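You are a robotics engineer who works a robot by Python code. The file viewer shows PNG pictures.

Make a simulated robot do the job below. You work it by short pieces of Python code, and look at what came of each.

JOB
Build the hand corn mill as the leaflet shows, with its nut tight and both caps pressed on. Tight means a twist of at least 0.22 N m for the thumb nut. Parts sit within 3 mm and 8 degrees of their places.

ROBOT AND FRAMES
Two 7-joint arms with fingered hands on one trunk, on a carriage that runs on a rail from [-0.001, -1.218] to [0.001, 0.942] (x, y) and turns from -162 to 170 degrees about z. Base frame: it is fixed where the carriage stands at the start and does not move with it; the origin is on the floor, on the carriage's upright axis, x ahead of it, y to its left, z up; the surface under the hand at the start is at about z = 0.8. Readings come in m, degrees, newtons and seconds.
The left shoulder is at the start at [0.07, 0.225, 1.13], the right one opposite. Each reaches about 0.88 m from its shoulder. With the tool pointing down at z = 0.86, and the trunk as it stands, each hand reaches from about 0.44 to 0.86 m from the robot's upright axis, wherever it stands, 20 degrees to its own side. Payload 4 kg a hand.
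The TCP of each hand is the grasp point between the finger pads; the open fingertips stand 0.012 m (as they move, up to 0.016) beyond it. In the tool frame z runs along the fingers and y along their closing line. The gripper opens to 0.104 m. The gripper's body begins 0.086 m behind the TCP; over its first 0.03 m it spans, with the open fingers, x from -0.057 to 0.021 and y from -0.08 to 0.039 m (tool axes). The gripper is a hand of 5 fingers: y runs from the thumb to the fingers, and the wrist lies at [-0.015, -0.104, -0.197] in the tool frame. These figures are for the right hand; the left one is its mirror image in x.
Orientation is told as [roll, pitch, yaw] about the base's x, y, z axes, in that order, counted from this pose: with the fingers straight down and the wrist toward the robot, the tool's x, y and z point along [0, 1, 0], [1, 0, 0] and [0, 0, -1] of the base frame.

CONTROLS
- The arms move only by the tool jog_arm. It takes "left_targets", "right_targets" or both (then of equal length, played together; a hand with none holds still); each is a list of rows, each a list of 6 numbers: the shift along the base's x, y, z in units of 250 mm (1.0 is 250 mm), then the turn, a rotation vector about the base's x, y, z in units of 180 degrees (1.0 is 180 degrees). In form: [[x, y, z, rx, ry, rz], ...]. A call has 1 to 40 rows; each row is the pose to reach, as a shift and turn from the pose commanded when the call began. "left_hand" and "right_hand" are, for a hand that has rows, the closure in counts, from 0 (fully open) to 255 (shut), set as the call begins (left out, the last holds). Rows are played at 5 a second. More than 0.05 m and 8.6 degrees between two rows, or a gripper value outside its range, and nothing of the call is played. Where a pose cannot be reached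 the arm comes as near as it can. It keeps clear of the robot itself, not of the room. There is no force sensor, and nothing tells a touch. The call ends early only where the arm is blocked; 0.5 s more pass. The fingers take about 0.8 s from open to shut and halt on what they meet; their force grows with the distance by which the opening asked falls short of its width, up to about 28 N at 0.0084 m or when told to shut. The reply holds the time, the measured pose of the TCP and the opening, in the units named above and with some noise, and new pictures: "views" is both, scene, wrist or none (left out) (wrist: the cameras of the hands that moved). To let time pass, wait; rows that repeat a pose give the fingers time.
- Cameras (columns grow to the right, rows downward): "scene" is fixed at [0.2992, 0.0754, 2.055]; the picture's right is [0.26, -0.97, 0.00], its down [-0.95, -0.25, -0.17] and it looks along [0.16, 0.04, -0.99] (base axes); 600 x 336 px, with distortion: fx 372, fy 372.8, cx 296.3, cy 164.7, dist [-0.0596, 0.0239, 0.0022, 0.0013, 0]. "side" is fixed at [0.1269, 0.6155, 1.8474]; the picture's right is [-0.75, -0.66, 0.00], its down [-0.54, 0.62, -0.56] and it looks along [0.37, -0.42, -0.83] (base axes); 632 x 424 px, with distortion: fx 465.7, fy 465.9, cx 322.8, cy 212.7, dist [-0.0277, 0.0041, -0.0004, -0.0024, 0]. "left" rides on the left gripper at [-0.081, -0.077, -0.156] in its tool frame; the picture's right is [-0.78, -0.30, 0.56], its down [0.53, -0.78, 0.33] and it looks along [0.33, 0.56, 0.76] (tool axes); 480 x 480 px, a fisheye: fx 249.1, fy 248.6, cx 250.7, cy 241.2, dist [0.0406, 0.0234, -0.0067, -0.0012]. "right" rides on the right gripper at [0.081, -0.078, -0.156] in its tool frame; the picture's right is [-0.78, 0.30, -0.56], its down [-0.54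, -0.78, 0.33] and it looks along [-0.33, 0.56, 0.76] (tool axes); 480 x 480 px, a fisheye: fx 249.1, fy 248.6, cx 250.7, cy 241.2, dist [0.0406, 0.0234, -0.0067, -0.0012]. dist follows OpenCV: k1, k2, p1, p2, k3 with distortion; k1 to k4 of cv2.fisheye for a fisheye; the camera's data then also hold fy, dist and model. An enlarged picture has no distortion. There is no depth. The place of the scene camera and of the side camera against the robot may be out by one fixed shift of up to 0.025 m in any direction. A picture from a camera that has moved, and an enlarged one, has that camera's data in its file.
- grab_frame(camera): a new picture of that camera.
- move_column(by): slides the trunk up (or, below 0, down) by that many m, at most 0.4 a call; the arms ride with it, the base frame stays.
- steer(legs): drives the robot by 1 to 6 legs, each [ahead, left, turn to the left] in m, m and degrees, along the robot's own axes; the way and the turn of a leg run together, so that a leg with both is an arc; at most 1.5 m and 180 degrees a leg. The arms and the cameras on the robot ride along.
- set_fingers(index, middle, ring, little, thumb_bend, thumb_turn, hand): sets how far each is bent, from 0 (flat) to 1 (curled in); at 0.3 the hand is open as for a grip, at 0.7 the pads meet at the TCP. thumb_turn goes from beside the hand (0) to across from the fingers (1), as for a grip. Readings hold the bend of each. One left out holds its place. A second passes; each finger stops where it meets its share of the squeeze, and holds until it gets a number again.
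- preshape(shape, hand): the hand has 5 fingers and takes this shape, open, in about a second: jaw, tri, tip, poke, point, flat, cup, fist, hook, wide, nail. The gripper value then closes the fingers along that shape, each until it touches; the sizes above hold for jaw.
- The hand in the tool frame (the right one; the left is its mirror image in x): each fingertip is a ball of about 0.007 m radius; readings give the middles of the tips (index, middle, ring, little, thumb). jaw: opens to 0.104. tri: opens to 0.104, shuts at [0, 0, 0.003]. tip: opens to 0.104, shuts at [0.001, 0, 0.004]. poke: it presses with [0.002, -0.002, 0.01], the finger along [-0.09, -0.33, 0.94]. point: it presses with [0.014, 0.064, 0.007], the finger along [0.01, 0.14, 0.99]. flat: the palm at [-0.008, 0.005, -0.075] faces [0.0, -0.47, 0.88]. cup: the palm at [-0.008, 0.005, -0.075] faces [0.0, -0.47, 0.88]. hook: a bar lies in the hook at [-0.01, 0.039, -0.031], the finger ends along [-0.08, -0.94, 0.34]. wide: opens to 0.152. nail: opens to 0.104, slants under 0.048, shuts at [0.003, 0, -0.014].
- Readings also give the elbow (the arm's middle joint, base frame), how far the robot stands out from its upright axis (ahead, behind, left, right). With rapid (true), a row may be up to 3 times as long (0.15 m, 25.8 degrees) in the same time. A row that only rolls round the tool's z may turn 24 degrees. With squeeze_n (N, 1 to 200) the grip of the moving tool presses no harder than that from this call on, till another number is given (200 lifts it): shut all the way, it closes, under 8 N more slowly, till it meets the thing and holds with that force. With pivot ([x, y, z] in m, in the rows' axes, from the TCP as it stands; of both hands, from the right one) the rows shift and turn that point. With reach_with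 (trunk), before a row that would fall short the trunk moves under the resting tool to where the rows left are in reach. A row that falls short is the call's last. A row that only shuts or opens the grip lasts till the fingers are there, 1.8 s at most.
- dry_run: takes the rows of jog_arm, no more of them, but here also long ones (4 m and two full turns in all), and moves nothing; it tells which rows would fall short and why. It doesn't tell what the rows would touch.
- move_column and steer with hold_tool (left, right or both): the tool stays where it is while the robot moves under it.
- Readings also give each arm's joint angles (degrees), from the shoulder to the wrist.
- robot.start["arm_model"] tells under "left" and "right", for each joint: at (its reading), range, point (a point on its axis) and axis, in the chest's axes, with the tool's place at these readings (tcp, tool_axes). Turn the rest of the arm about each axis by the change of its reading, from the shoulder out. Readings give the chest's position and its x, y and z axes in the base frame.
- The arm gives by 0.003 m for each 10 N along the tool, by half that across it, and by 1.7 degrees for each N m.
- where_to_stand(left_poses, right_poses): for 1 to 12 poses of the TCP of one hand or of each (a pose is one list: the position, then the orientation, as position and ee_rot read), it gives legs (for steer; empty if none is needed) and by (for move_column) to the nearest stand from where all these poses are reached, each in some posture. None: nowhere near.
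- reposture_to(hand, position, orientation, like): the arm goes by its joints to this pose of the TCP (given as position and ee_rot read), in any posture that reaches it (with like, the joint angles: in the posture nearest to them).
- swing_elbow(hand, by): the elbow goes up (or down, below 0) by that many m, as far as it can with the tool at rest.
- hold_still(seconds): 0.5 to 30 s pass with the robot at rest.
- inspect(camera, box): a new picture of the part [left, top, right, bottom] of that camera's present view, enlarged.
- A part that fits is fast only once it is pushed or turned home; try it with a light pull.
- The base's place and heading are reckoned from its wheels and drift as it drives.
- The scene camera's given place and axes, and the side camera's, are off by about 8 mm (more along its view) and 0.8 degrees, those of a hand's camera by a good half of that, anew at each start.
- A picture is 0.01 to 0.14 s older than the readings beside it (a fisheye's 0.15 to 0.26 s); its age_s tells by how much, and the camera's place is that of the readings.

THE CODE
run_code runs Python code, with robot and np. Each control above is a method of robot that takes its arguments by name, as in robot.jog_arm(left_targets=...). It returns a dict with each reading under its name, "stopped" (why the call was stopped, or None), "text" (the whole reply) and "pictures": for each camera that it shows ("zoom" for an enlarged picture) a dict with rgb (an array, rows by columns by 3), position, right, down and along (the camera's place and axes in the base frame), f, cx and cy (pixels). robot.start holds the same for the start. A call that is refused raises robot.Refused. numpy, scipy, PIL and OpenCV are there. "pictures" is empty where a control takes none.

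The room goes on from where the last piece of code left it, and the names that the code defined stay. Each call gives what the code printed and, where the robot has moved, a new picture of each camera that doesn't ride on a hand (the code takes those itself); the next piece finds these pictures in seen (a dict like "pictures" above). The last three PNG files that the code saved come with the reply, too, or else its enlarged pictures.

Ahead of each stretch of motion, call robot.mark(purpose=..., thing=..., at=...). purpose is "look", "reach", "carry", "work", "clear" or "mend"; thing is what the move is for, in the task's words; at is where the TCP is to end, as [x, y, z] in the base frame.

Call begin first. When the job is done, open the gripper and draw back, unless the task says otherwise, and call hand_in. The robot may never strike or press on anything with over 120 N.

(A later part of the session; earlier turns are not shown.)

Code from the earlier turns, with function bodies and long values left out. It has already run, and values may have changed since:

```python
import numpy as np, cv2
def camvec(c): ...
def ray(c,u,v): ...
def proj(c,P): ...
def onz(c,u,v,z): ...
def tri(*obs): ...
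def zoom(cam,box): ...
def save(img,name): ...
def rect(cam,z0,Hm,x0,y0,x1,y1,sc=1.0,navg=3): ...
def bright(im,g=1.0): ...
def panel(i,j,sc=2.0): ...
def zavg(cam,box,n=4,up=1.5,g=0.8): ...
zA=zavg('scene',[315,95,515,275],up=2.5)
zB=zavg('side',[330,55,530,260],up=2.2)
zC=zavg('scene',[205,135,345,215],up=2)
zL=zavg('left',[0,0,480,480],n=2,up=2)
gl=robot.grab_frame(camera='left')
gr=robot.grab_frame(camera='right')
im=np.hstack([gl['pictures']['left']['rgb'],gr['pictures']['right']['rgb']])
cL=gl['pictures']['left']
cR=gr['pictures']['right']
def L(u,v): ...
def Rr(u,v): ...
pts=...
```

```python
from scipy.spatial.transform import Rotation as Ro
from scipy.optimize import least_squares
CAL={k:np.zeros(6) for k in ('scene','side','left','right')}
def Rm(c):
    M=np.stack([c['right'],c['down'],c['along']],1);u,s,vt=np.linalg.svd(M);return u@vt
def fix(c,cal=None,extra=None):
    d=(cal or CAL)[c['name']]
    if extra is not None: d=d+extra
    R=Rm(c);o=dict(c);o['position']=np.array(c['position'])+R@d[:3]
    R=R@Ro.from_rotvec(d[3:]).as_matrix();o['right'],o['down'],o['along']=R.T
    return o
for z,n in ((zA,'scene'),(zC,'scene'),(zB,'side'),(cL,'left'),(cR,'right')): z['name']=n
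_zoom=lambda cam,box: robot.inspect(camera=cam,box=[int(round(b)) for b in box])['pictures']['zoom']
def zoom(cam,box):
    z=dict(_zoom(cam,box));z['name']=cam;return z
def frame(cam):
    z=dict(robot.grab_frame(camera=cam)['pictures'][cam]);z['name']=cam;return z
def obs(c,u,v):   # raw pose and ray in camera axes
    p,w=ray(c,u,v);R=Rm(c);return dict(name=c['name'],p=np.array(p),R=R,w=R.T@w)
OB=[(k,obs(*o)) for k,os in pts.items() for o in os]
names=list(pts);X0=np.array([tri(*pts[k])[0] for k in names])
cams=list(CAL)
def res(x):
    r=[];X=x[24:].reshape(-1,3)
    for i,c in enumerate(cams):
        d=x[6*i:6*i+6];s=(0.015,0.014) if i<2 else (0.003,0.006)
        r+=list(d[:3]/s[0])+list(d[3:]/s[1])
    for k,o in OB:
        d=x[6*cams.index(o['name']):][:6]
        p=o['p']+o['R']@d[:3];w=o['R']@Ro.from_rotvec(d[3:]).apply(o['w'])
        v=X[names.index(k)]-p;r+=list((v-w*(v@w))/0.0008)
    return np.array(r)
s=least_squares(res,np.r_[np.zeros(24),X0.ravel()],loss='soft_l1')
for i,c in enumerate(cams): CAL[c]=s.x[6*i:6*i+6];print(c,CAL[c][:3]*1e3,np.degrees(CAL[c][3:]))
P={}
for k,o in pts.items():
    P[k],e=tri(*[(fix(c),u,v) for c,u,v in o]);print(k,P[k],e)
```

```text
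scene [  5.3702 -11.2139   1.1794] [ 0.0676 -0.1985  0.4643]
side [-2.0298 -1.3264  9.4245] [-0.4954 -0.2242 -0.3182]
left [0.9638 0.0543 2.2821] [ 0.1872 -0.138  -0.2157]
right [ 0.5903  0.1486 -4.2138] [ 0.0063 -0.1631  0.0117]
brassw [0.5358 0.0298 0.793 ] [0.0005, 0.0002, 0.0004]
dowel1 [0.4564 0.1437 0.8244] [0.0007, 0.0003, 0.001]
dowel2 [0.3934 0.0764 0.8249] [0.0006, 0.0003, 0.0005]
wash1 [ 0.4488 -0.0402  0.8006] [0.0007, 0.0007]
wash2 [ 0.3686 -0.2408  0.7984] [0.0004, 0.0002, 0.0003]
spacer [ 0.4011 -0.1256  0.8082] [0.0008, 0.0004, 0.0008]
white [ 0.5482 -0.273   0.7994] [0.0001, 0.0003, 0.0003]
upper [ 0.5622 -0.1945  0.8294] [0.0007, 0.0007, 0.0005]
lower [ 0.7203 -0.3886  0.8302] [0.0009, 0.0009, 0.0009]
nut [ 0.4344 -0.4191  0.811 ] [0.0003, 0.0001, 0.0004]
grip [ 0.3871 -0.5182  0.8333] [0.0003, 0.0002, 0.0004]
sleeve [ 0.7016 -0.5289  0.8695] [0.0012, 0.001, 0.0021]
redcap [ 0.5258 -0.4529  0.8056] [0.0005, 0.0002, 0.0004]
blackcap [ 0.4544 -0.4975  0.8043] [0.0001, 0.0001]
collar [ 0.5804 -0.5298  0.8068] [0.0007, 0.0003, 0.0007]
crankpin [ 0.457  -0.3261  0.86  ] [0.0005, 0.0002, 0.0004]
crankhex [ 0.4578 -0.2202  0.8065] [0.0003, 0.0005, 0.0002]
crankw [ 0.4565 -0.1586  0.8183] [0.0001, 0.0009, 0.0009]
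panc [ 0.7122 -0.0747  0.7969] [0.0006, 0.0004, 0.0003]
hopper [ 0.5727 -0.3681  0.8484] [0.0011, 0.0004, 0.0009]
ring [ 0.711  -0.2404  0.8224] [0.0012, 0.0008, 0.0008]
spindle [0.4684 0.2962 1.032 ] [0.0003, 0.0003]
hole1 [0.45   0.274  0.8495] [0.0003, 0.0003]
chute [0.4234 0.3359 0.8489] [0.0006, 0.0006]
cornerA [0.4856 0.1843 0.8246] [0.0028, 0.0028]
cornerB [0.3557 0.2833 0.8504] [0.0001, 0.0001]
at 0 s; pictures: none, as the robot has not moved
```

```python
FULL={k:frame(k) for k in cams}
SZ={'scene':(600,336),'side':(632,424),'left':(480,480),'right':(480,480)}
def look(cam,Pt,half,n=3,full=None):
    """enlarged picture round the 3-D point (averaged)"""
    F=fix(full or (FULL[cam] if cam in('scene','side') else frame(cam)))
    Pt=np.array(Pt,float);v=Pt-F['position'];v/=np.linalg.norm(v)
    a=np.cross(v,[0.3,0.2,1]);a/=np.linalg.norm(a);b=np.cross(v,a)
    t=np.linspace(0,2*np.pi,16);uv=proj(F,Pt+half*1.15*(np.outer(np.cos(t),a)+np.outer(np.sin(t),b)))
    lo=uv.min(0);hi=uv.max(0);c=(lo+hi)/2;h=np.maximum((hi-lo)/2,12);W_,H_=SZ[cam]
    box=[max(0,c[0]-h[0]),max(0,c[1]-h[1]),min(W_,c[0]+h[0]),min(H_,c[1]+h[1])]
    zz=[zoom(cam,box) for i in range(n)];z=zz[0]
    z['rgb']=np.mean([q['rgb'].astype(np.float32) for q in zz],0).round().astype(np.uint8)
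    return z
def sample(z,D,shape):
    m=proj(fix(z),D.reshape(-1,3)).reshape(shape+(2,)).astype(np.float32)
    return cv2.remap(z['rgb'],m[...,0],m[...,1],cv2.INTER_CUBIC)
def facing(z,Pt,half,N=400):
    """virtual view centred on Pt, world z upward in the picture; returns camera dict (already corrected)"""
    F=fix(z);Pt=np.array(Pt,float);v=Pt-F['position'];dist=np.linalg.norm(v);v/=dist
    a=np.cross(v,[0,0,1.]);a/=np.linalg.norm(a);b=np.cross(v,a)
    g=(np.arange(N)-(N-1)/2)*2*half/N;xs,ys=np.meshgrid(g,g)
    D=Pt+xs[...,None]*a+ys[...,None]*b
    return dict(position=F['position'],right=a,down=b,along=v,f=dist*N/2/half,cx=(N-1)/2,cy=(N-1)/2,rgb=sample(z,D,(N,N)),src=z)
def gam(im,g=0.7,norm=True):
    im=im.astype(float)
    if norm: im=im/max(np.percentile(im,99.5),60)*255
    return (255*(np.clip(im,0,255)/255)**g).astype(np.uint8)
def mont(ims,nc):
    ims=list(ims)
    while len(ims)%nc: ims.append(np.zeros_like(ims[0]))
    return np.vstack([np.hstack(ims[i:i+nc]) for i in range(0,len(ims),nc)])
def lab(im,t):
    im=np.ascontiguousarray(im);cv2.putText(im,t,(4,16),cv2.FONT_HERSHEY_SIMPLEX,0.5,(0,255,255),1,cv2.LINE_AA);return im
V={}
ims=[]
for k,h in (('upper',0.055),('lower',0.055),('sleeve',0.055)):
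    for cam in ('scene','side','right'):
        Pt=P[k].copy();Pt[2]=0.82 if k!='sleeve' else 0.835
        z=look(cam,Pt,h);V[k,cam]=facing(z,Pt,h,440);ims.append(lab(gam(V[k,cam]['rgb']),f'{k} {cam}'))
print(z['rgb'].shape,z['f'])
save(mont(ims,3),'a.png')
```

```text
(480, 480, 3) 1790.6
at 0 s; pictures: a.png
```

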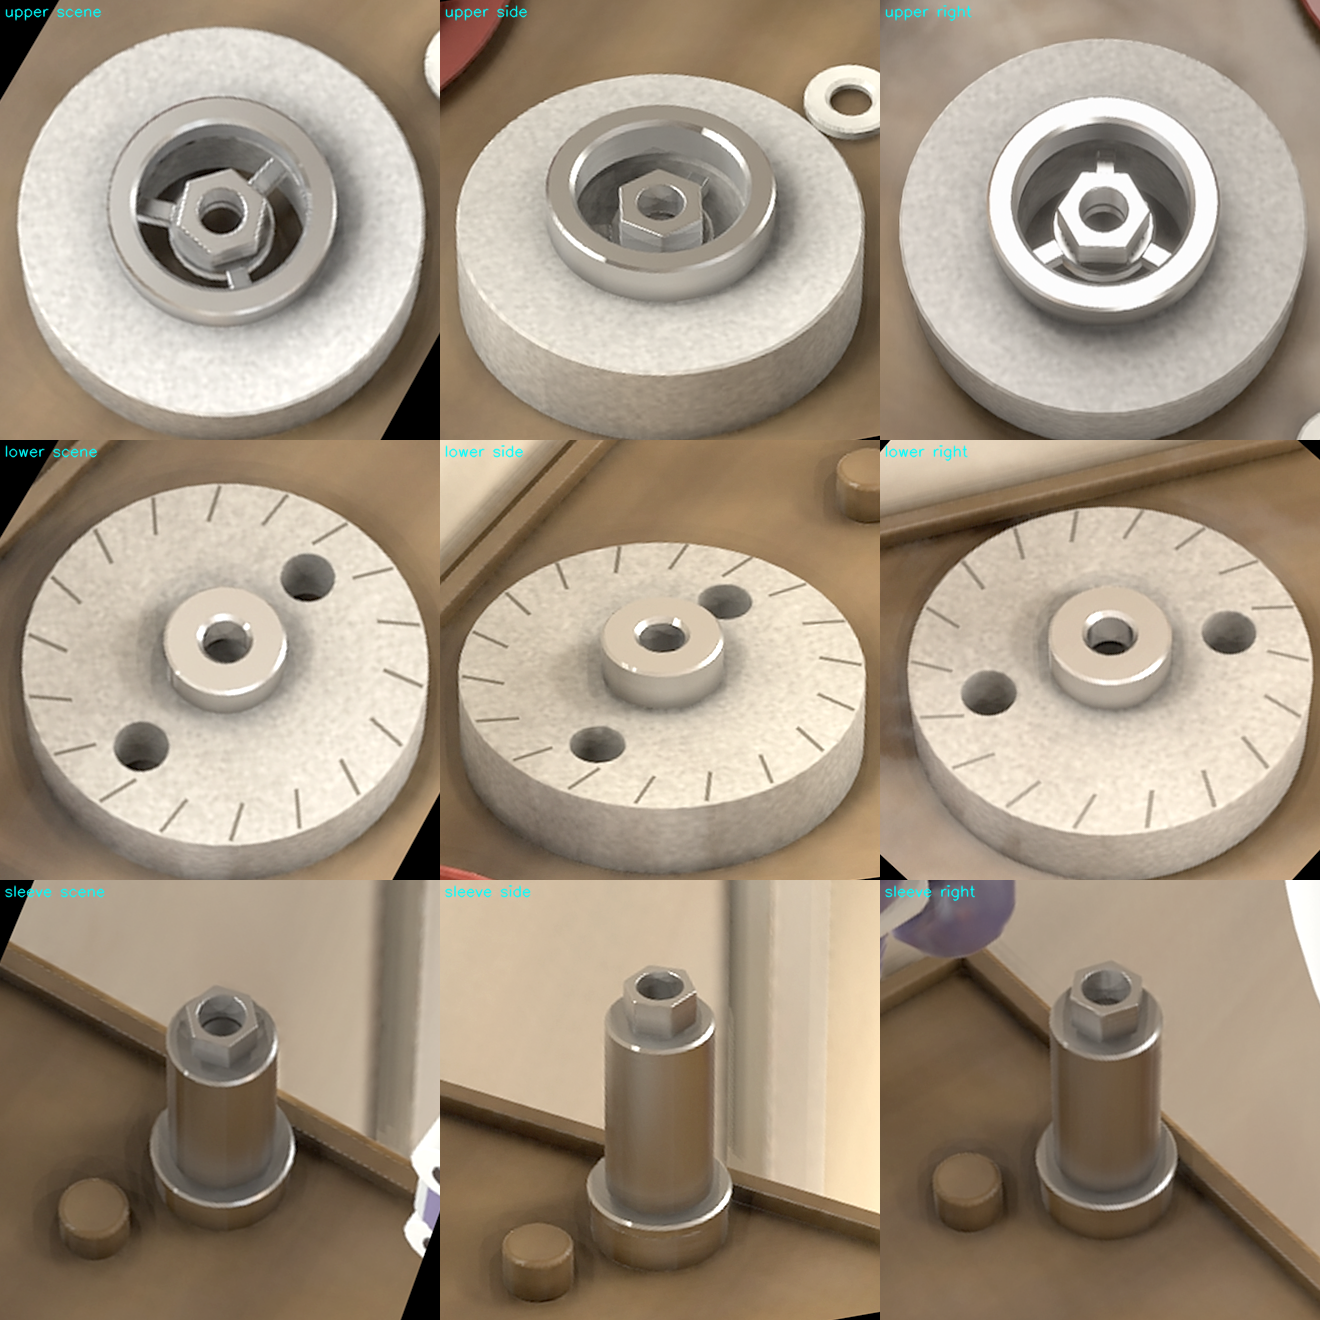

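```python
P['drawer']=np.array([0.565,-0.065,0.81])
ims=[]
for k,h,zz in (('panc',0.08,0.805),('ring',0.08,0.805),('hopper',0.07,0.825),('drawer',0.08,0.81)):
    for cam in ('scene','side' if k!='panc' else 'left','right'):
        Pt=P[k].copy();Pt[2]=zz
        z=look(cam,Pt,h);V[k,cam]=facing(z,Pt,h,400);ims.append(lab(gam(V[k,cam]['rgb']),f'{k} {cam}'))
save(mont(ims,3),'a.png')
ims=[]
for k in ('dowel1','brassw','wash1','spacer','white','nut','redcap','blackcap','collar','grip'):
    for cam in ('side','right' if k not in('dowel1','brassw','wash1') else 'left' if k!='wash1' else 'scene'):
        Pt=P[k].copy();Pt[2]=(Pt[2]+0.796)/2
        z=look(cam,Pt,0.03);V[k,cam]=facing(z,Pt,0.03,300);ims.append(lab(gam(V[k,cam]['rgb']),f'{k} {cam}'))
save(mont(ims,4),'b.png')
```

```text
at 0 s; pictures: a.png, b.png
```

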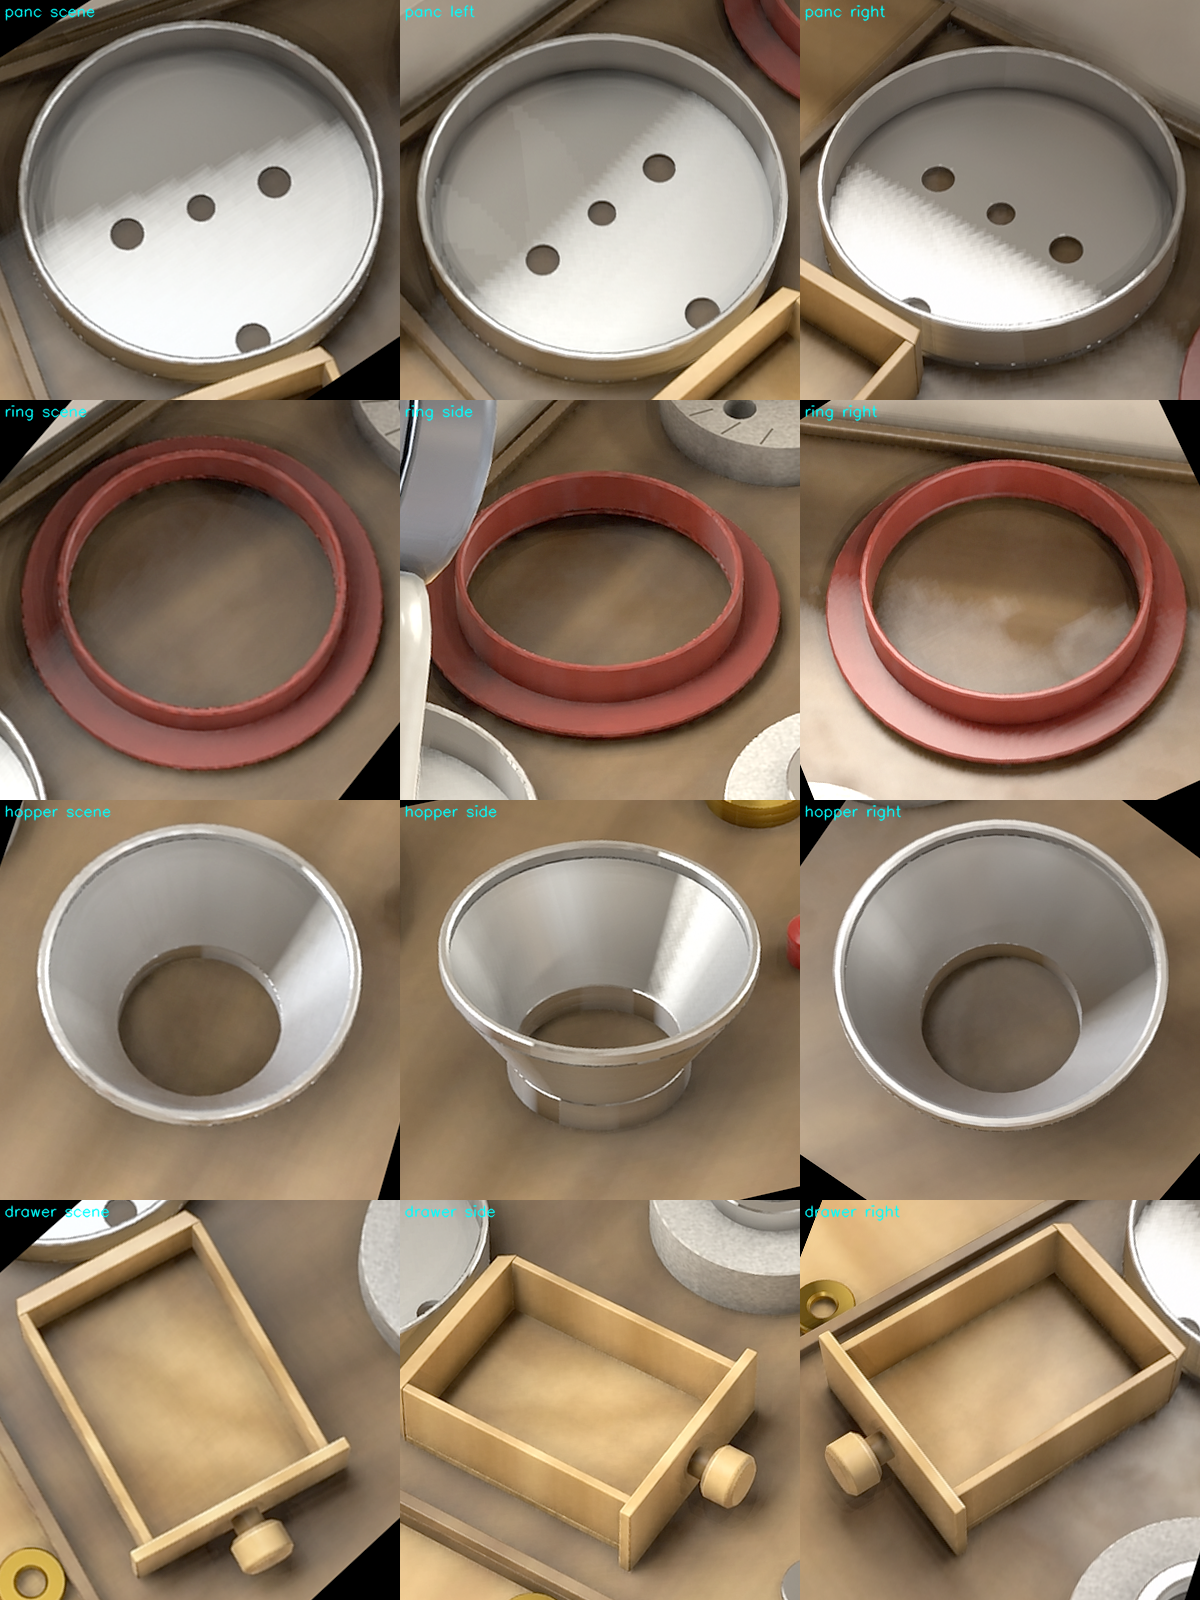

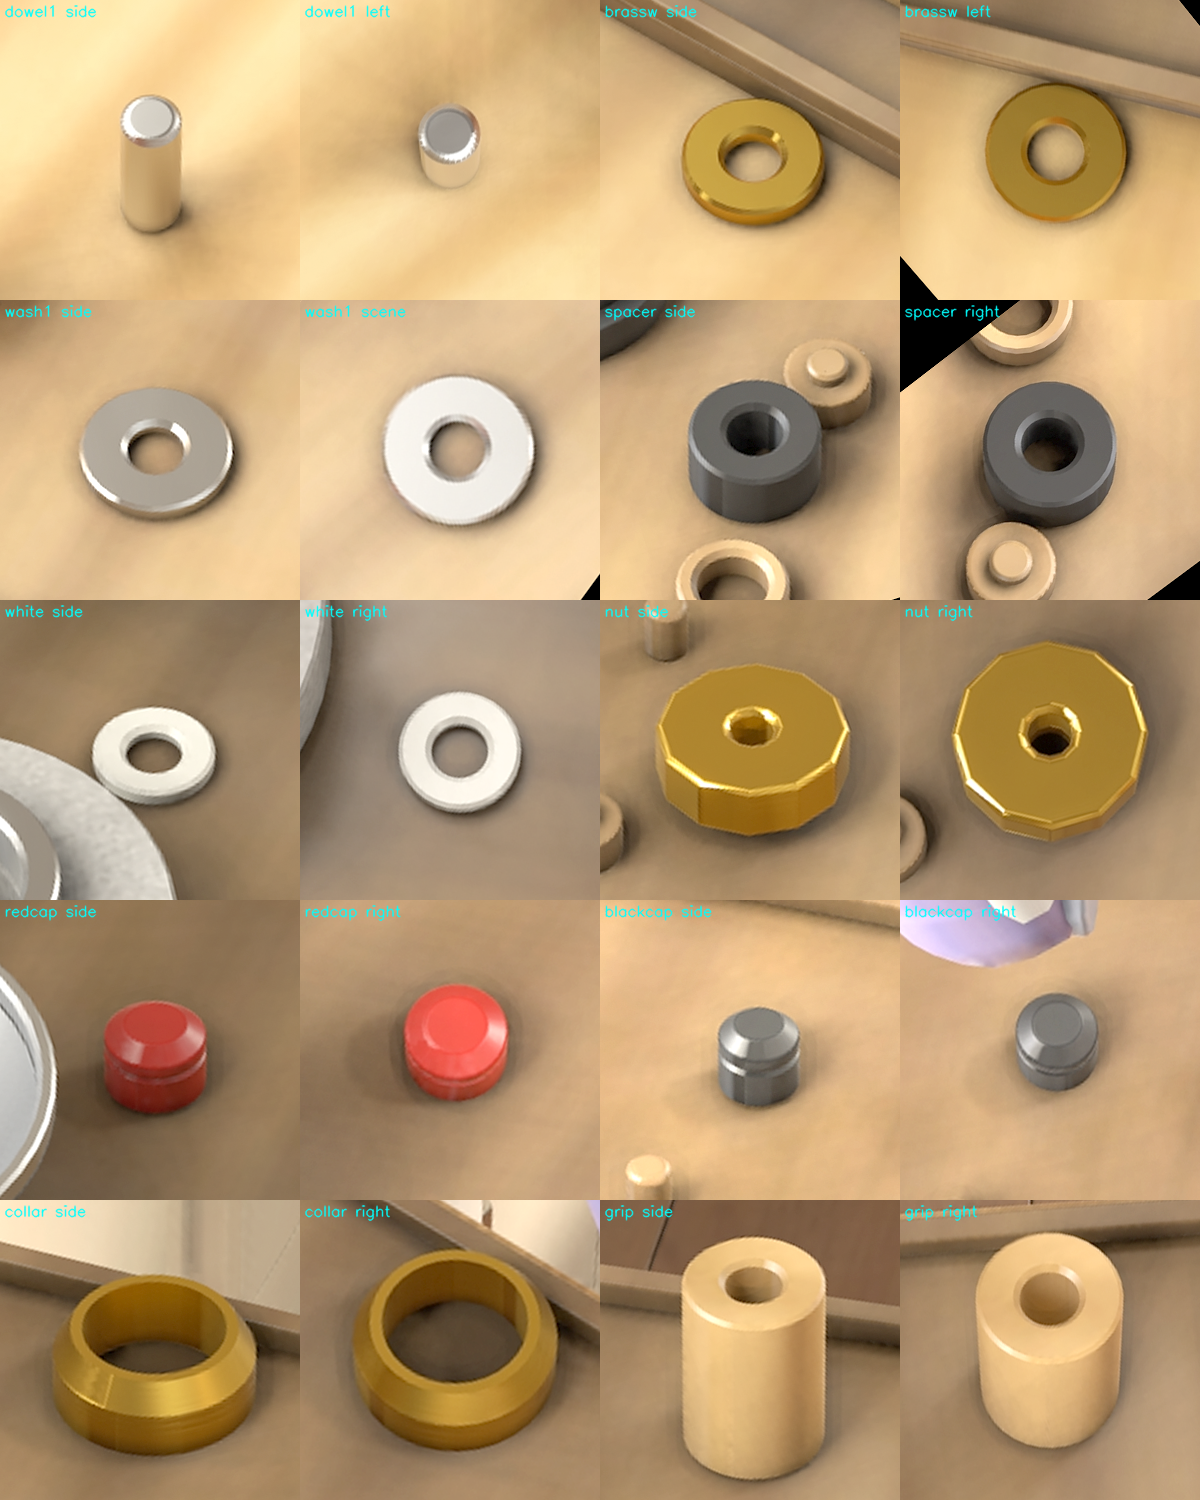

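```python
from scipy.ndimage import map_coordinates,gaussian_filter
from scipy.optimize import minimize
def ortho(z,C,half,N=300,ax=None):
    """view from above on the plane through C: picture up = +x, picture left = +y"""
    g=(np.arange(N)-(N-1)/2)*2*half/N;xs,ys=np.meshgrid(g,g)
    ex,ey=(np.array([1.,0,0]),np.array([0,1.,0])) if ax is None else ax
    D=np.array(C,float)-ys[...,None]*ex-xs[...,None]*ey
    return sample(z,D,(N,N))
def circ(z,C,r,win=0.002,dr=0.0,arc=None,N=300,sig=1.2,sign=0):
    """best circle of radius r(+-dr) on the plane z=C[2]. arc=(centre,halfwidth) degrees from the direction away from the camera"""
    half=r*1.15+win+dr+0.002;s=2*half/N
    im=ortho(z,C,half,N);g=np.sqrt(im.astype(float)+4)
    gx=np.stack([gaussian_filter(g[...,i],sig,order=(0,1)) for i in range(3)]);gy=np.stack([gaussian_filter(g[...,i],sig,order=(1,0)) for i in range(3)])
    v=np.array(C)-fix(z)['position'];a0=np.arctan2(-v[0],-v[1])
    t=np.linspace(0,2*np.pi,120,endpoint=False)
    if arc is not None:
        arcs=arc if isinstance(arc,list) else [arc]
        t=np.concatenate([a0+np.radians(np.linspace(a-b,a+b,max(8,int(b*2/3)))) for a,b in arcs])
    ct,st=np.cos(t),np.sin(t);c0=(N-1)/2
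    def sc(q):
        q=np.atleast_2d(q);x=c0+q[:,:1]+q[:,2:3]*ct;y=c0+q[:,1:2]+q[:,2:3]*st
        G=np.stack([map_coordinates(gx[i],[y,x],order=1)*ct+map_coordinates(gy[i],[y,x],order=1)*st for i in range(3)])
        m=np.sqrt((G**2).sum(0)) if not sign else np.maximum(sign*G.sum(0),0)
        return np.sqrt(m+0.02).mean(1)
    w=win/s;gg=np.arange(-w,w+.1,max(1,w/14));rs=np.arange((r-dr)/s,(r+dr)/s+.1,max(1,dr/s/6))
    Q=np.array([(a,b,c) for a in gg for b in gg for c in rs]);q=Q[np.argmax(sc(Q))]
    if dr>0: o=minimize(lambda x:-sc(x)[0],q,method='Nelder-Mead',options=dict(initial_simplex=np.vstack([q,q+np.eye(3)*.7]),xatol=.03,fatol=1e-4));q=o.x
    else: o=minimize(lambda x:-sc(np.r_[x,r/s])[0],q[:2],method='Nelder-Mead',options=dict(initial_simplex=np.vstack([q[:2],q[:2]+np.eye(2)*.7]),xatol=.03,fatol=1e-4));q=np.r_[o.x,r/s]
    Cn=np.array(C,float)+[-q[1]*s,-q[0]*s,0]
    vis=gam(im).copy()
    for x,y in zip((c0+q[0]+q[2]*ct)[::3],(c0+q[1]+q[2]*st)[::3]): cv2.circle(vis,(int(round(x*16)),int(round(y*16))),14,(0,255,0),-1,cv2.LINE_AA,4)
    return Cn,q[2]*s,-o.fun,vis
def obsP(z,Pt):
    u,v=proj(fix(z),Pt)[0];return obs(z,u,v)
def triO(os):
    A=np.zeros((3,3));b=np.zeros(3);Z=[]
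    for o in os:
        d=CAL[o['name']];p=o['p']+o['R']@d[:3];w=o['R']@Ro.from_rotvec(d[3:]).apply(o['w']);M=np.eye(3)-np.outer(w,w);A+=M;b+=M@p;Z.append((p,M))
    X=np.linalg.solve(A,b);return X,np.round([1e3*np.linalg.norm(M@(X-p)) for p,M in Z],2)
def vt(k,*cl):  # clicks in the facing views
    return tri(*[(V[k,c],u,v) for c,u,v in cl])
LM={}
def addlm(k,Pt,r,cs): LM[k]=dict(P=np.array(Pt,float),r=r,cams=cs)
addlm('lh1',vt('lower',('scene',141,306),('side',157,304),('right',108,253))[0],.0068,'scene side right')
addlm('lh2',vt('lower',('scene',307,137),('side',285,161),('right',349,192))[0],.0068,'scene side right')
addlm('utop',vt('upper',('scene',222,221),('side',220,224),('right',222,225))[0],.051,'scene side right')
addlm('ph1',vt('panc',('scene',127,233),('left',142,259),('right',138,178))[0],.0068,'scene left right')
addlm('ph2',vt('panc',('scene',274,182),('left',259,168),('right',266,249))[0],.0068,'scene left right')
addlm('redcap',vt('redcap',('side',155,124),('right',156,114))[0],.006,'scene side right')
addlm('dowel1',vt('dowel1',('side',151,117),('left',149,130))[0],.0044,'scene side left')
addlm('dowel2',P['dowel2']+[0,0,.002],.0044,'scene side left')
addlm('hole1',P['hole1'],.0068,'scene left');addlm('chute',P['chute'],.0075,'scene left')
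addlm('brassw',vt('brassw',('side',153,154),('left',155,151))[0],.0068,'scene side left right')
addlm('spacer',vt('spacer',('side',155,129),('right',149,141))[0],.0069,'scene side right')
addlm('white',vt('white',('side',154,149),('right',159,147))[0],.0069,'scene side right')
addlm('grip',vt('grip',('side',154,81),('right',149,94))[0],.0069,'scene side right')
addlm('wash2',P['wash2'],.0069,'scene side right')
addlm('crankw',P['crankw'],.0175,'scene side right')
ims=[];RAW=[]
for k,l in LM.items():
    os=[];rr=[]
    for cam in l['cams'].split():
        z=look(cam,l['P'],l['r']+.008);RAW.append((k,z))
        C,r_,s_,vis=circ(z,l['P'],l['r'],win=.0015,dr=.0005 if k!='crankw' else .0015);os.append(obsP(z,C));rr.append(round(r_*1e3,2))
        ims.append(lab(cv2.resize(vis,(180,180),interpolation=cv2.INTER_AREA),k+' '+cam))
    print(k,l['P'],*triO(os),rr)
save(mont(ims,8),'a.png')
```

```text
lh1 [ 0.7215 -0.3598  0.8142] [ 0.7214 -0.3599  0.8142] [0.62 0.64 1.14] [np.float64(6.83), np.float64(6.79), np.float64(6.9)]
lh2 [ 0.7218 -0.4235  0.8138] [ 0.7217 -0.4234  0.8138] [0.61 0.82 1.36] [np.float64(6.83), np.float64(6.75), np.float64(6.88)]
utop [ 0.5621 -0.1952  0.8175] [ 0.5625 -0.1947  0.8194] [0.28 0.25 0.52] [np.float64(50.83), np.float64(50.85), np.float64(50.86)]
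ph1 [ 0.7117 -0.0434  0.7961] [ 0.7114 -0.0434  0.7957] [0.11 0.92 0.91] [np.float64(6.76), np.float64(6.81), np.float64(6.83)]
ph2 [ 0.7116 -0.1065  0.7959] [ 0.7115 -0.1067  0.7957] [0.14 1.08 1.04] [np.float64(6.75), np.float64(6.8), np.float64(6.82)]
redcap [ 0.5283 -0.4597  0.8014] [ 0.5269 -0.458   0.8034] [0.79 0.31 0.76] [np.float64(6.56), np.float64(6.33), np.float64(6.02)]
dowel1 [0.4554 0.1445 0.8257] [0.4558 0.144  0.825 ] [0.75 0.32 0.61] [np.float64(4.73), np.float64(4.12), np.float64(4.47)]
dowel2 [0.3934 0.0764 0.8269] [0.3925 0.0764 0.8253] [0.44 0.44 0.66] [np.float64(4.15), np.float64(4.72), np.float64(4.61)]
hole1 [0.45   0.274  0.8495] [0.4494 0.2733 0.8524] [0.1 0.1] [np.float64(6.61), np.float64(6.62)]
chute [0.4234 0.3359 0.8489] [0.4224 0.3346 0.8519] [0.11 0.11] [np.float64(7.23), np.float64(7.26)]
brassw [0.5347 0.0298 0.7938] [0.5351 0.0292 0.7924] [0.89 0.39 0.77 0.64] [np.float64(6.9), np.float64(6.96), np.float64(6.31), np.float64(6.28)]
spacer [ 0.4006 -0.1262  0.8085] [ 0.4006 -0.1266  0.8086] [0.39 0.38 0.52] [np.float64(6.36), np.float64(6.71), np.float64(6.92)]
white [ 0.5488 -0.2748  0.7962] [ 0.5484 -0.2742  0.797 ] [0.51 0.14 0.55] [np.float64(5.5), np.float64(6.56), np.float64(6.34)]
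grip [ 0.387  -0.5233  0.8286] [ 0.3867 -0.5205  0.8314] [0.55 0.16 0.7 ] [np.float64(5.75), np.float64(6.91), np.float64(6.31)]
wash2 [ 0.3686 -0.2408  0.7984] [ 0.3681 -0.2417  0.7973] [0.48 0.09 0.55] [np.float64(6.22), np.float64(6.87), np.float64(6.92)]
crankw [ 0.4565 -0.1586  0.8183] [ 0.4571 -0.1598  0.818 ] [0.27 0.05 0.24] [np.float64(17.69), np.float64(18.15), np.float64(17.64)]
at 0 s; pictures: a.png
```

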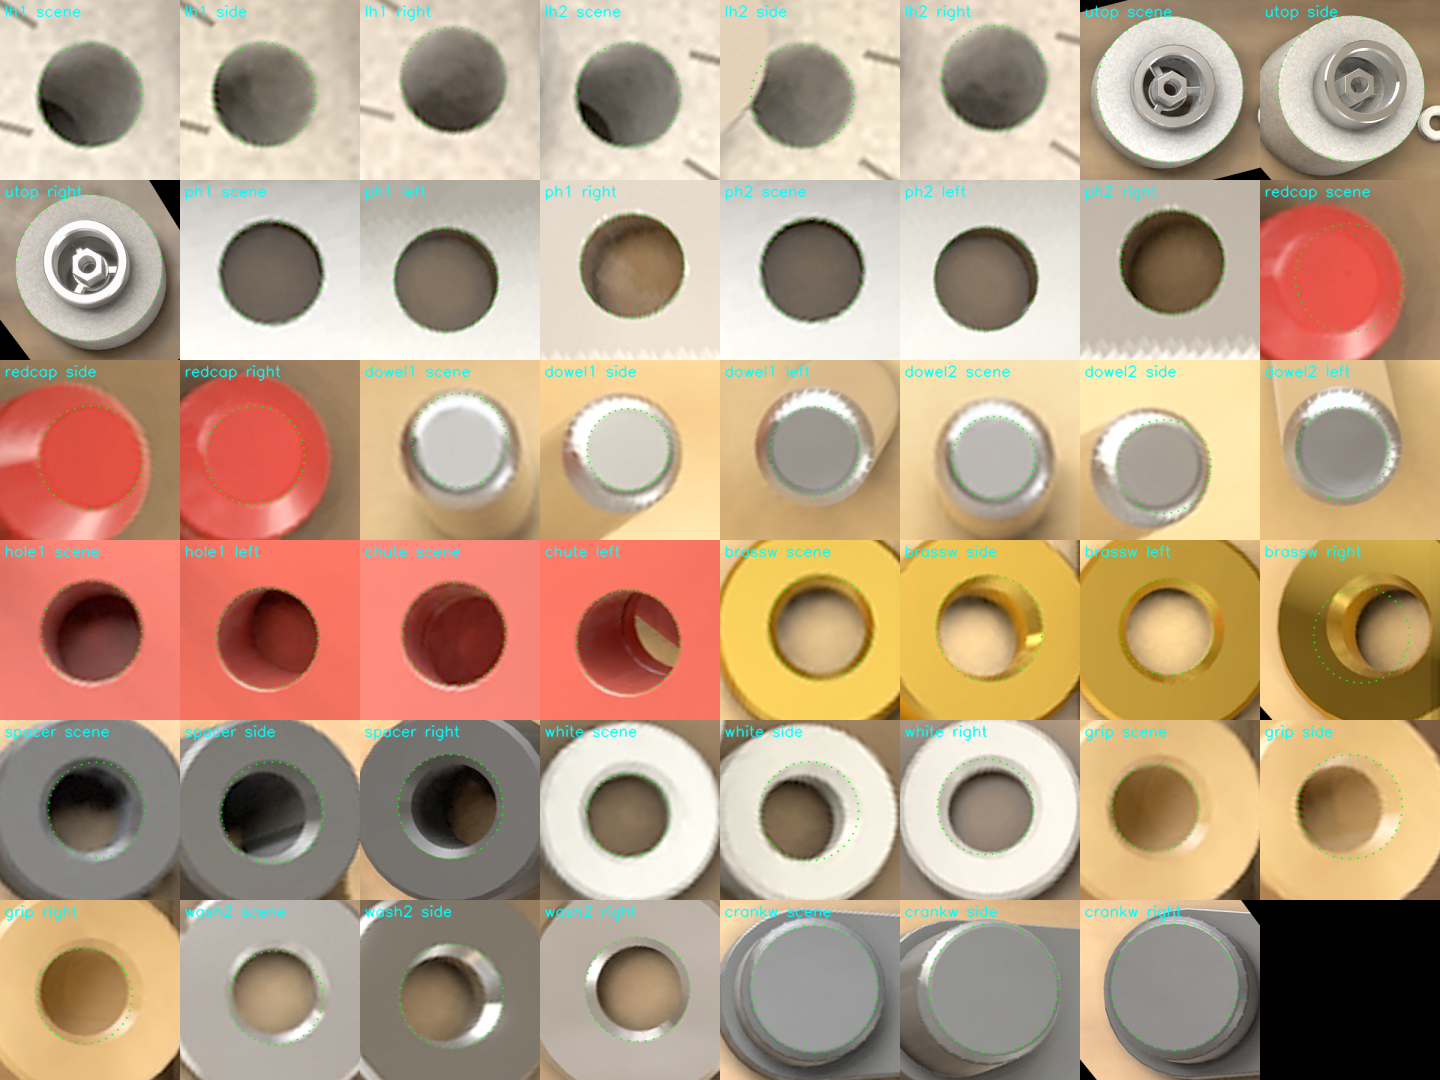

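```python
AM=robot.start['arm_model']
R0=np.array([[0,1,0],[1,0,0],[0,0,-1.]])
def RT(yaw=0,roll=0,pitch=0): return Ro.from_euler('xyz',[roll,pitch,yaw],degrees=True).as_matrix()@R0
def eul(R): return Ro.from_matrix(R@R0.T).as_euler('xyz',degrees=True)
def fk(h,q,cz=1.13,full=False):
    m=AM[h];R=np.eye(3);t=np.zeros(3);J=[]
    for i in range(7):
        a=np.array(m['axis'][i]);a=a/np.linalg.norm(a);p=np.array(m['point'][i]);J.append((R@p+t+[0,0,cz],R@a))
        Ri=Ro.from_rotvec(a*np.radians(q[i]-m['at'][i])).as_matrix();t=R@(p-Ri@p)+t;R=R@Ri
    T=R@np.array(m['tcp'])+t+[0,0,cz];Rt=R@np.array(m['tool_axes']).T
    return (T,Rt,J) if full else (T,Rt)
def ik(h,p,R,q0,cz=1.13,it=80):
    rg=np.array(AM[h]['range']);q=np.array(q0,float);mid=rg.mean(1);hw=(rg[:,1]-rg[:,0])/2
    for i in range(it):
        T,Rt,J=fk(h,q,cz,True);e=np.r_[p-T,0.3*Ro.from_matrix(R@Rt.T).as_rotvec()]
        Jm=np.array([np.r_[np.cross(a,T-o),0.3*a] for o,a in J]).T
        Ji=Jm.T@np.linalg.inv(Jm@Jm.T+1e-4*np.eye(6));dq=Ji@e
        if i<it-15: dq+=(np.eye(7)-Ji@Jm)@(-0.25*((q-mid)/hw)**7)
        dq*=min(1,0.3/np.abs(dq).max());q=np.clip(q+np.degrees(dq),rg[:,0]+1,rg[:,1]-1)
    T,Rt,J=fk(h,q,cz,True)
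    return q,np.linalg.norm(p-T)+0.3*np.linalg.norm(Ro.from_matrix(R@Rt.T).as_rotvec()),np.min(np.minimum(q-rg[:,0],rg[:,1]-q)),J[3][0]
def chk(h,p,yaw,roll=0,pitch=0,czs=(1.13,1.23,1.33)):
    out=[]
    for cz in czs:
        best=min((ik(h,np.array(p),RT(yaw,roll,pitch),q0,cz) for q0 in ([30,70,0,90,90,-60,30],[60,40,-30,90,60,-80,30])),key=lambda r:(r[1]>1e-3,-r[2]))
        out.append(f"{cz}: "+(f"m{best[2]:3.0f} el{np.round(best[3],2)}" if best[1]<1e-3 else f"FAIL {best[1]:.3f}          "))
    print(h[0],p,yaw,roll,' | '.join(out))
for y in (-20,0,20,45,70):
    chk('right',[.468,.296,.89],y,30);chk('right',[.468,.296,1.06],y,30)
for y in (0,30,60,90): chk('right',[.468,.296,1.05],y,0)
for y in (-30,0,20): chk('right',[.70,-.53,.86],y,0)
for y in (-30,0,30): chk('right',[.72,-.39,.825],y,30)
for y in (-30,0,40): chk('right',[.368,-.24,.80],y,0)
for y in (0,40,70): chk('right',[.393,.076,.82],y,25)
for y in (-60,-30,0): chk('left',[.456,.144,.82],y,-20);chk('left',[.487,.32,.87],y,-20);chk('left',[.487,.32,1.06],y,-20)
```

```text
r [0.468, 0.296, 0.89] -20 30 1.13: m  3 el[ 0.36 -0.09  1.02] | 1.23: m  3 el[ 0.31 -0.09  1.02] | 1.33: m  2 el[ 0.26 -0.08  1.09]
r [0.468, 0.296, 1.06] -20 30 1.13: m  3 el[ 0.37 -0.09  1.23] | 1.23: m  3 el[ 0.38 -0.09  1.21] | 1.33: m  3 el[ 0.35 -0.09  1.18]
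r [0.468, 0.296, 0.89] 0 30 1.13: m 11 el[ 0.38 -0.13  1.01] | 1.23: m 11 el[ 0.33 -0.13  1.03] | 1.33: m  9 el[ 0.28 -0.12  1.08]
r [0.468, 0.296, 1.06] 0 30 1.13: m 11 el[ 0.39 -0.13  1.2 ] | 1.23: m 11 el[ 0.4  -0.13  1.19] | 1.33: m 11 el[ 0.36 -0.13  1.18]
r [0.468, 0.296, 0.89] 20 30 1.13: m 16 el[ 0.38 -0.16  1.01] | 1.23: m 15 el[ 0.34 -0.16  1.04] | 1.33: m 13 el[ 0.31 -0.15  1.1 ]
r [0.468, 0.296, 1.06] 20 30 1.13: m 16 el[ 0.4  -0.16  1.17] | 1.23: m 16 el[ 0.4  -0.16  1.18] | 1.33: m 16 el[ 0.37 -0.16  1.19]
r [0.468, 0.296, 0.89] 45 30 1.13: m 16 el[ 0.39 -0.16  1.02] | 1.23: m 15 el[ 0.36 -0.16  1.06] | 1.33: m 11 el[ 0.33 -0.13  1.13]
r [0.468, 0.296, 1.06] 45 30 1.13: m 16 el[ 0.4  -0.16  1.15] | 1.23: m 16 el[ 0.4  -0.17  1.18] | 1.33: m 16 el[ 0.38 -0.16  1.2 ]
r [0.468, 0.296, 0.89] 70 30 1.13: m  9 el[ 0.38 -0.12  1.04] | 1.23: m  5 el[ 0.36 -0.1   1.1 ] | 1.33: FAIL 0.141          
r [0.468, 0.296, 1.06] 70 30 1.13: m  8 el[ 0.39 -0.12  1.15] | 1.23: m  9 el[ 0.39 -0.12  1.19] | 1.33: m  8 el[ 0.38 -0.12  1.23]
r [0.468, 0.296, 1.05] 0 0 1.13: FAIL 0.113           | 1.23: FAIL 0.113           | 1.33: FAIL 0.119          
r [0.468, 0.296, 1.05] 30 0 1.13: m  3 el[ 0.36 -0.09  1.23] | 1.23: m  3 el[ 0.38 -0.09  1.25] | 1.33: m  3 el[ 0.37 -0.09  1.25]
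r [0.468, 0.296, 1.05] 60 0 1.13: m  8 el[ 0.38 -0.12  1.21] | 1.23: m  8 el[ 0.39 -0.12  1.23] | 1.33: m  8 el[ 0.38 -0.12  1.24]
r [0.468, 0.296, 1.05] 90 0 1.13: m  6 el[ 0.38 -0.11  1.19] | 1.23: m  7 el[ 0.39 -0.11  1.22] | 1.33: m  7 el[ 0.38 -0.11  1.25]
r [0.7, -0.53, 0.86] -30 0 1.13: m 49 el[ 0.28 -0.47  1.02] | 1.23: m 46 el[ 0.29 -0.44  1.08] | 1.33: m 22 el[ 0.32 -0.39  1.16]
r [0.7, -0.53, 0.86] 0 0 1.13: m 46 el[ 0.29 -0.47  1.03] | 1.23: m 35 el[ 0.29 -0.44  1.09] | 1.33: FAIL 0.024          
r [0.7, -0.53, 0.86] 20 0 1.13: m 28 el[ 0.32 -0.45  1.05] | 1.23: FAIL 0.007           | 1.33: FAIL 0.062          
r [0.72, -0.39, 0.825] -30 30 1.13: m 64 el[ 0.26 -0.45  0.96] | 1.23: m 56 el[ 0.26 -0.42  1.02] | 1.33: m 31 el[ 0.28 -0.37  1.11]
r [0.72, -0.39, 0.825] 0 30 1.13: m 42 el[ 0.3  -0.43  0.99] | 1.23: m 17 el[ 0.33 -0.38  1.08] | 1.33: FAIL 0.062          
r [0.72, -0.39, 0.825] 30 30 1.13: FAIL 0.052           | 1.23: FAIL 0.083           | 1.33: FAIL 0.119          
r [0.368, -0.24, 0.8] -30 0 1.13: FAIL 0.015           | 1.23: m 12 el[ 0.05 -0.43  0.96] | 1.33: m 29 el[ 0.01 -0.39  1.04]
r [0.368, -0.24, 0.8] 0 0 1.13: FAIL 0.027           | 1.23: m 12 el[ 0.03 -0.48  1.01] | 1.33: m 28 el[-0.   -0.42  1.06]
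r [0.368, -0.24, 0.8] 40 0 1.13: m  7 el[ 0.06 -0.54  0.99] | 1.23: m 19 el[ 0.03 -0.5   1.03] | 1.33: m 35 el[ 0.02 -0.45  1.08]
r [0.393, 0.076, 0.82] 0 25 1.13: m 17 el[ 0.26 -0.31  0.86] | 1.23: m 28 el[ 0.15 -0.3   0.91] | 1.33: m 38 el[ 0.12 -0.29  1.  ]
r [0.393, 0.076, 0.82] 40 25 1.13: m 25 el[ 0.28 -0.35  0.89] | 1.23: m 36 el[ 0.22 -0.34  0.95] | 1.33: m 43 el[ 0.19 -0.32  1.03]
r [0.393, 0.076, 0.82] 70 25 1.13: m 40 el[ 0.31 -0.34  0.92] | 1.23: m 43 el[ 0.27 -0.32  0.97] | 1.33: m 38 el[ 0.24 -0.3   1.05]
l [0.456, 0.144, 0.82] -60 -20 1.13: m 38 el[0.23 0.47 0.95] | 1.23: m 47 el[0.2  0.45 1.01] | 1.33: m 55 el[0.19 0.41 1.07]
l [0.487, 0.32, 0.87] -60 -20 1.13: m 34 el[0.19 0.52 1.02] | 1.23: m 38 el[0.19 0.5  1.07] | 1.33: m 41 el[0.19 0.47 1.12]
l [0.487, 0.32, 1.06] -60 -20 1.13: m 23 el[0.22 0.53 1.12] | 1.23: m 29 el[0.2  0.53 1.16] | 1.33: m 34 el[0.19 0.52 1.21]
l [0.456, 0.144, 0.82] -30 -20 1.13: m 24 el[0.18 0.49 0.94] | 1.23: m 34 el[0.15 0.46 1.  ] | 1.33: m 48 el[0.14 0.44 1.07]
l [0.487, 0.32, 0.87] -30 -20 1.13: m 39 el[0.13 0.53 1.  ] | 1.23: m 46 el[0.13 0.52 1.06] | 1.33: m 58 el[0.13 0.49 1.12]
l [0.487, 0.32, 1.06] -30 -20 1.13: m 34 el[0.17 0.55 1.09] | 1.23: m 37 el[0.15 0.54 1.14] | 1.33: m 40 el[0.13 0.53 1.2 ]
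l [0.456, 0.144, 0.82] 0 -20 1.13: m 13 el[0.17 0.48 0.93] | 1.23: m 24 el[0.13 0.45 0.98] | 1.33: m 39 el[0.1  0.42 1.05]
l [0.487, 0.32, 0.87] 0 -20 1.13: m 25 el[0.1  0.55 1.04] | 1.23: m 32 el[0.09 0.53 1.09] | 1.33: m 44 el[0.09 0.51 1.14]
l [0.487, 0.32, 1.06] 0 -20 1.13: m 26 el[0.14 0.56 1.1 ] | 1.23: m 23 el[0.11 0.56 1.18] | 1.33: m 25 el[0.1  0.55 1.23]
at 0 s; pictures: none, as the robot has not moved
```

```python
def T2(*o): return tri(*[(fix(c),u,v) for c,u,v in o])
print('sill corner',T2((zA,897,106),Rr(1405,262)), T2((zA,884,113),Rr(1378,305)))
print('tray far right',T2((zA,1169,190),(zB,571,45)),'near right',T2((zA,1073,797),(zB,1116,330)),'near left',T2((zA,304,597),(zB,640,873)),'far left',T2((zA,437,28),L(740,400)))
print('drawer',vt('drawer',('scene',131,354),('side',219,311),('right',20,137)),vt('drawer',('scene',344,238),('side',348,148),('right',158,309)),vt('drawer',('scene',194,11),('side',112,54),('right',383,146))) 
poses=[('mill30',[.468,.296,.89],(-10,30),30),('mill0',[.468,.296,1.05],(-20,20,90),0),('sleeve',[.70,-.53,.86],(-10,),0),('lower',[.72,-.39,.825],(30,),30),('upper',[.562,-.195,.83],(30,),30),('wash2',[.368,-.24,.80],(20,),0),('grip',[.387,-.52,.82],(0,),0),('collar',[.58,-.53,.80],(0,),30),('pan',[.66,-.12,.81],(40,),0)]
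def stand(h,p,R,by,hd):
    Rz=Ro.from_euler('z',-hd,degrees=True).as_matrix();return Rz@(np.array(p)-[0,by,0]),Rz@R
def marg(h,p,R,by,hd,cz):
    pp,RR=stand(h,p,R,by,hd)
    b=ik(h,pp,RR,[40,60,-10,80,80,-50,30],cz,it=50)
    return b[2] if b[1]<1e-3 else -1e3*b[1]
print([ (n,y) for n,p,ys,r in poses for y in ys])
for by in (-0.08,0,0.08):
  for hd in (15,25,35):
    for cz in (1.13,1.22):
        print(by,hd,cz,[int(marg('right',p,RT(y,r),by,hd,cz)) for n,p,ys,r in poses for y in ys])
```

```text
sill corner (array([ 0.7331, -0.279 ,  1.0207]), [0.0096, 0.0096]) (array([ 0.7507, -0.2877,  0.9528]), [0.0036, 0.0036])
tray far right (array([ 0.805 , -0.5622,  0.788 ]), [0.0028, 0.0028]) near right (array([ 0.3407, -0.5625,  0.7929]), [0.0, 0.0]) near left (array([0.3392, 0.0098, 0.7964]), [0.0012, 0.0012]) far left (array([0.7841, 0.0169, 0.8185]), [0.0011, 0.0011])
drawer (array([ 0.5191, -0.01  ,  0.83  ]), [0.0004, 0.002, 0.0023]) (array([ 0.5197, -0.1047,  0.8313]), [0.0004, 0.0007, 0.001]) (array([ 0.6293, -0.097 ,  0.83  ]), [0.0009, 0.0021, 0.0017])
[('mill30', -10), ('mill30', 30), ('mill0', -20), ('mill0', 20), ('mill0', 90), ('sleeve', -10), ('lower', 30), ('upper', 30), ('wash2', 20), ('grip', 0), ('collar', 0), ('pan', 40)]
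-0.08 15 1.13 [9, 20, -199, 3, 11, 55, 37, 37, -125, 14, 47, 50]
-0.08 15 1.22 [8, 19, -185, 4, 13, 64, 14, 46, 4, 23, 53, 59]
-0.08 25 1.13 [17, 30, 1, 17, 25, 49, 38, 32, -172, 16, 40, 43]
-0.08 25 1.22 [17, 29, 3, 17, 26, 46, 32, 40, 2, 24, 41, 51]
-0.08 35 1.13 [11, 41, 14, 24, 37, 40, 38, 28, -191, 19, 34, 36]
-0.08 35 1.22 [23, 39, 14, 22, 40, 42, 38, 35, 1, 21, 37, 44]
0 15 1.13 [17, 31, 4, 18, 25, 58, -46, 42, -66, 28, 47, 50]
0 15 1.22 [18, 30, 4, 18, 26, 56, -44, 50, 7, 34, 45, 58]
0 25 1.13 [11, 38, 16, 26, 37, 51, 19, 37, -82, 28, 38, 42]
0 25 1.22 [24, 40, 16, 24, 39, 50, -31, 43, 6, 33, 45, 50]
0 35 1.13 [6, 29, 18, 25, 36, 42, 24, 35, -69, 26, 31, 37]
0 35 1.22 [21, 35, 18, 23, 39, 43, -24, 36, 7, 30, 38, 44]
0.08 15 1.13 [13, 34, 17, 28, 38, 42, -70, 50, 3, 32, 25, 51]
0.08 15 1.22 [26, 40, 17, 26, 38, 32, -99, 55, 14, 36, -29, 59]
0.08 25 1.13 [8, 25, 20, 27, 36, 46, -62, 40, 3, 28, 21, 45]
0.08 25 1.22 [23, 31, 20, 24, 38, 37, -95, 42, 14, 33, -27, 53]
0.08 35 1.13 [4, 17, 19, 24, 33, 45, -44, 31, 6, 24, -7, 41]
0.08 35 1.22 [21, 24, 19, 22, 29, 35, -111, 35, 13, 29, -50, 38]
at 0 s; pictures: none, as the robot has not moved
```

```python
def mcirc(z,C,model,win=0.002,N=320,sig=1.2,half=None,mask=None):
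    """model: list of (radius, dz, arcs or None, weight); returns the centre on the plane z=C[2]"""
    C=np.array(C,float);F=fix(z);cp=F['position'];v=C-cp
    pr=[]
    for m in model:
        r,dz=m[0],m[1];arc=m[2] if len(m)>2 else None;wt=m[3] if len(m)>3 else 1
        a0=np.arctan2(v[1],v[0]);arcs=[(0,178.5)] if arc is None else (arc if isinstance(arc,list) else [arc])
        t=np.concatenate([a0+np.radians(np.linspace(a-b,a+b,max(6,int(b*.55)))) for a,b in arcs])
        Q=C+np.stack([r*np.cos(t),r*np.sin(t),0*t+dz],1);k=v[2]/(v[2]+dz)
        pr.append(np.c_[(cp+(Q-cp)*k-C)[:,:2],np.cos(t),np.sin(t),0*t+wt])
    pr=np.vstack(pr)
    half=half or np.abs(pr[:,:2]).max()*1.1+win+.002;s=2*half/N;c0=(N-1)/2
    im=ortho(z,C,half,N);g=np.sqrt(im.astype(float)+4)
    gx=[gaussian_filter(g[...,i],sig,order=(0,1)) for i in range(3)];gy=[gaussian_filter(g[...,i],sig,order=(1,0)) for i in range(3)]
    px,py,nx,ny,wt=c0-pr[:,1]/s,c0-pr[:,0]/s,-pr[:,3],-pr[:,2],pr[:,4]
    def sc(q):
        q=np.atleast_2d(q);x=px+q[:,:1];y=py+q[:,1:2]
        G=np.stack([map_coordinates(gx[i],[y,x],order=1)*nx+map_coordinates(gy[i],[y,x],order=1)*ny for i in range(3)])
        return (np.sqrt(np.sqrt((G**2).sum(0))+0.02)*wt).sum(1)/wt.sum()
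    w=win/s;gg=np.arange(-w,w+.1,max(1,w/25));Q=np.array([(a,b) for a in gg for b in gg]);ss=sc(Q);q=Q[np.argmax(ss)]
    o=minimize(lambda x:-sc(x)[0],q,method='Nelder-Mead',options=dict(initial_simplex=np.vstack([q,q+np.eye(2)*.7]),xatol=.03,fatol=1e-4));q=o.x
    vis=gam(im).copy()
    for x,y in zip((px+q[0])[::2],(py+q[1])[::2]): cv2.circle(vis,(int(round(x*16)),int(round(y*16))),16,(0,255,0),-1,cv2.LINE_AA,4)
    return C+[-q[1]*s,-q[0]*s,0],-o.fun/np.median(ss),vis
mm=1e-3
MOD={'lh1':[(6.82*mm,0)],'lh2':[(6.82*mm,0)],'ph1':[(6.8*mm,0)],'ph2':[(6.8*mm,0)],'ph0':[(5.6*mm,0)],'utop':[(50.85*mm,0)],'hole1':[(6.6*mm,0)],'hole2':[(6.6*mm,0)],'chute':[(7.25*mm,0)],
 'dowel1':[(4.2*mm,0),(6*mm,-1.8*mm)],'dowel2':[(4.2*mm,0),(6*mm,-1.8*mm)],
 'brassw':[(6.9*mm,0),(5.7*mm,-1.2*mm),(12.9*mm,0),(14*mm,-1.1*mm)],'spacer':[(6.9*mm,0),(5.2*mm,-1.7*mm),(12.2*mm,0),(13.2*mm,-1*mm)],
 'wash1':[(6.7*mm,0),(5.4*mm,-1.2*mm),(14.2*mm,0),(15.2*mm,-1*mm)],'wash2':[(6.7*mm,0),(5.4*mm,-1.2*mm),(14.2*mm,0),(15.2*mm,-1*mm)],
 'white':[(6.7*mm,0),(5.4*mm,-1.2*mm),(11.2*mm,0),(12.2*mm,-1*mm)],'grip':[(6.9*mm,0),(5.5*mm,-1.4*mm),(13.2*mm,0),(14.2*mm,-1*mm)],'crankw':[(17.7*mm,0)]}
X={k:l['P'].copy() for k,l in LM.items() if k in MOD}
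X.update(utop=np.array([.5625,-.1947,.8194]),hole1=np.array([.4494,.2733,.8524]),chute=np.array([.4224,.3346,.8519]),grip=np.array([.3867,-.5205,.8314]),wash1=np.array([.4488,-.0402,.798]))
X['ph0']=(X['ph1']+X['ph2'])/2;X['hole2']=onz(fix(cL),590/2,803/2,.852)
OBS=[];VIEW=[0]
def sight(cam,keys,ep=1,win=.002,show=True,minq=1.25):
    F=frame(cam);ims=[];VIEW[0]+=1;out={}
    for k in keys:
        r=max(m[0] for m in MOD[k]);u,v=proj(fix(F),X[k])[0]
        if not(8<u<SZ[cam][0]-8 and 8<v<SZ[cam][1]-8): continue
        z=look(cam,X[k],r+win+.004,full=F);C,q,vis=mcirc(z,X[k],MOD[k],win)
        o=obsP(z,C);o.update(k=k,ep=ep,view=VIEW[0] if cam in('left','right') else 0,id=len(OBS),ok=q>minq);OBS.append(o);out[k]=C
        ims.append(lab(cv2.resize(vis,(170,170),interpolation=cv2.INTER_AREA),f"{o['id']} {k} {cam[:2]} {q:.1f}"))
    return ims
allk=list(MOD)
ims=sight('scene',[k for k in allk if k!='hole2'],0)+sight('side','lh1 lh2 utop dowel1 dowel2 brassw spacer wash1 wash2 white grip crankw'.split(),0)+sight('left','ph0 ph1 ph2 hole1 hole2 chute dowel1 dowel2 brassw'.split(),0)+sight('right','lh1 lh2 ph0 ph1 ph2 utop spacer wash2 white grip crankw'.split(),0)
save(mont(ims,9),'a.png')
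```

```text
at 0 s; pictures: a.png
```

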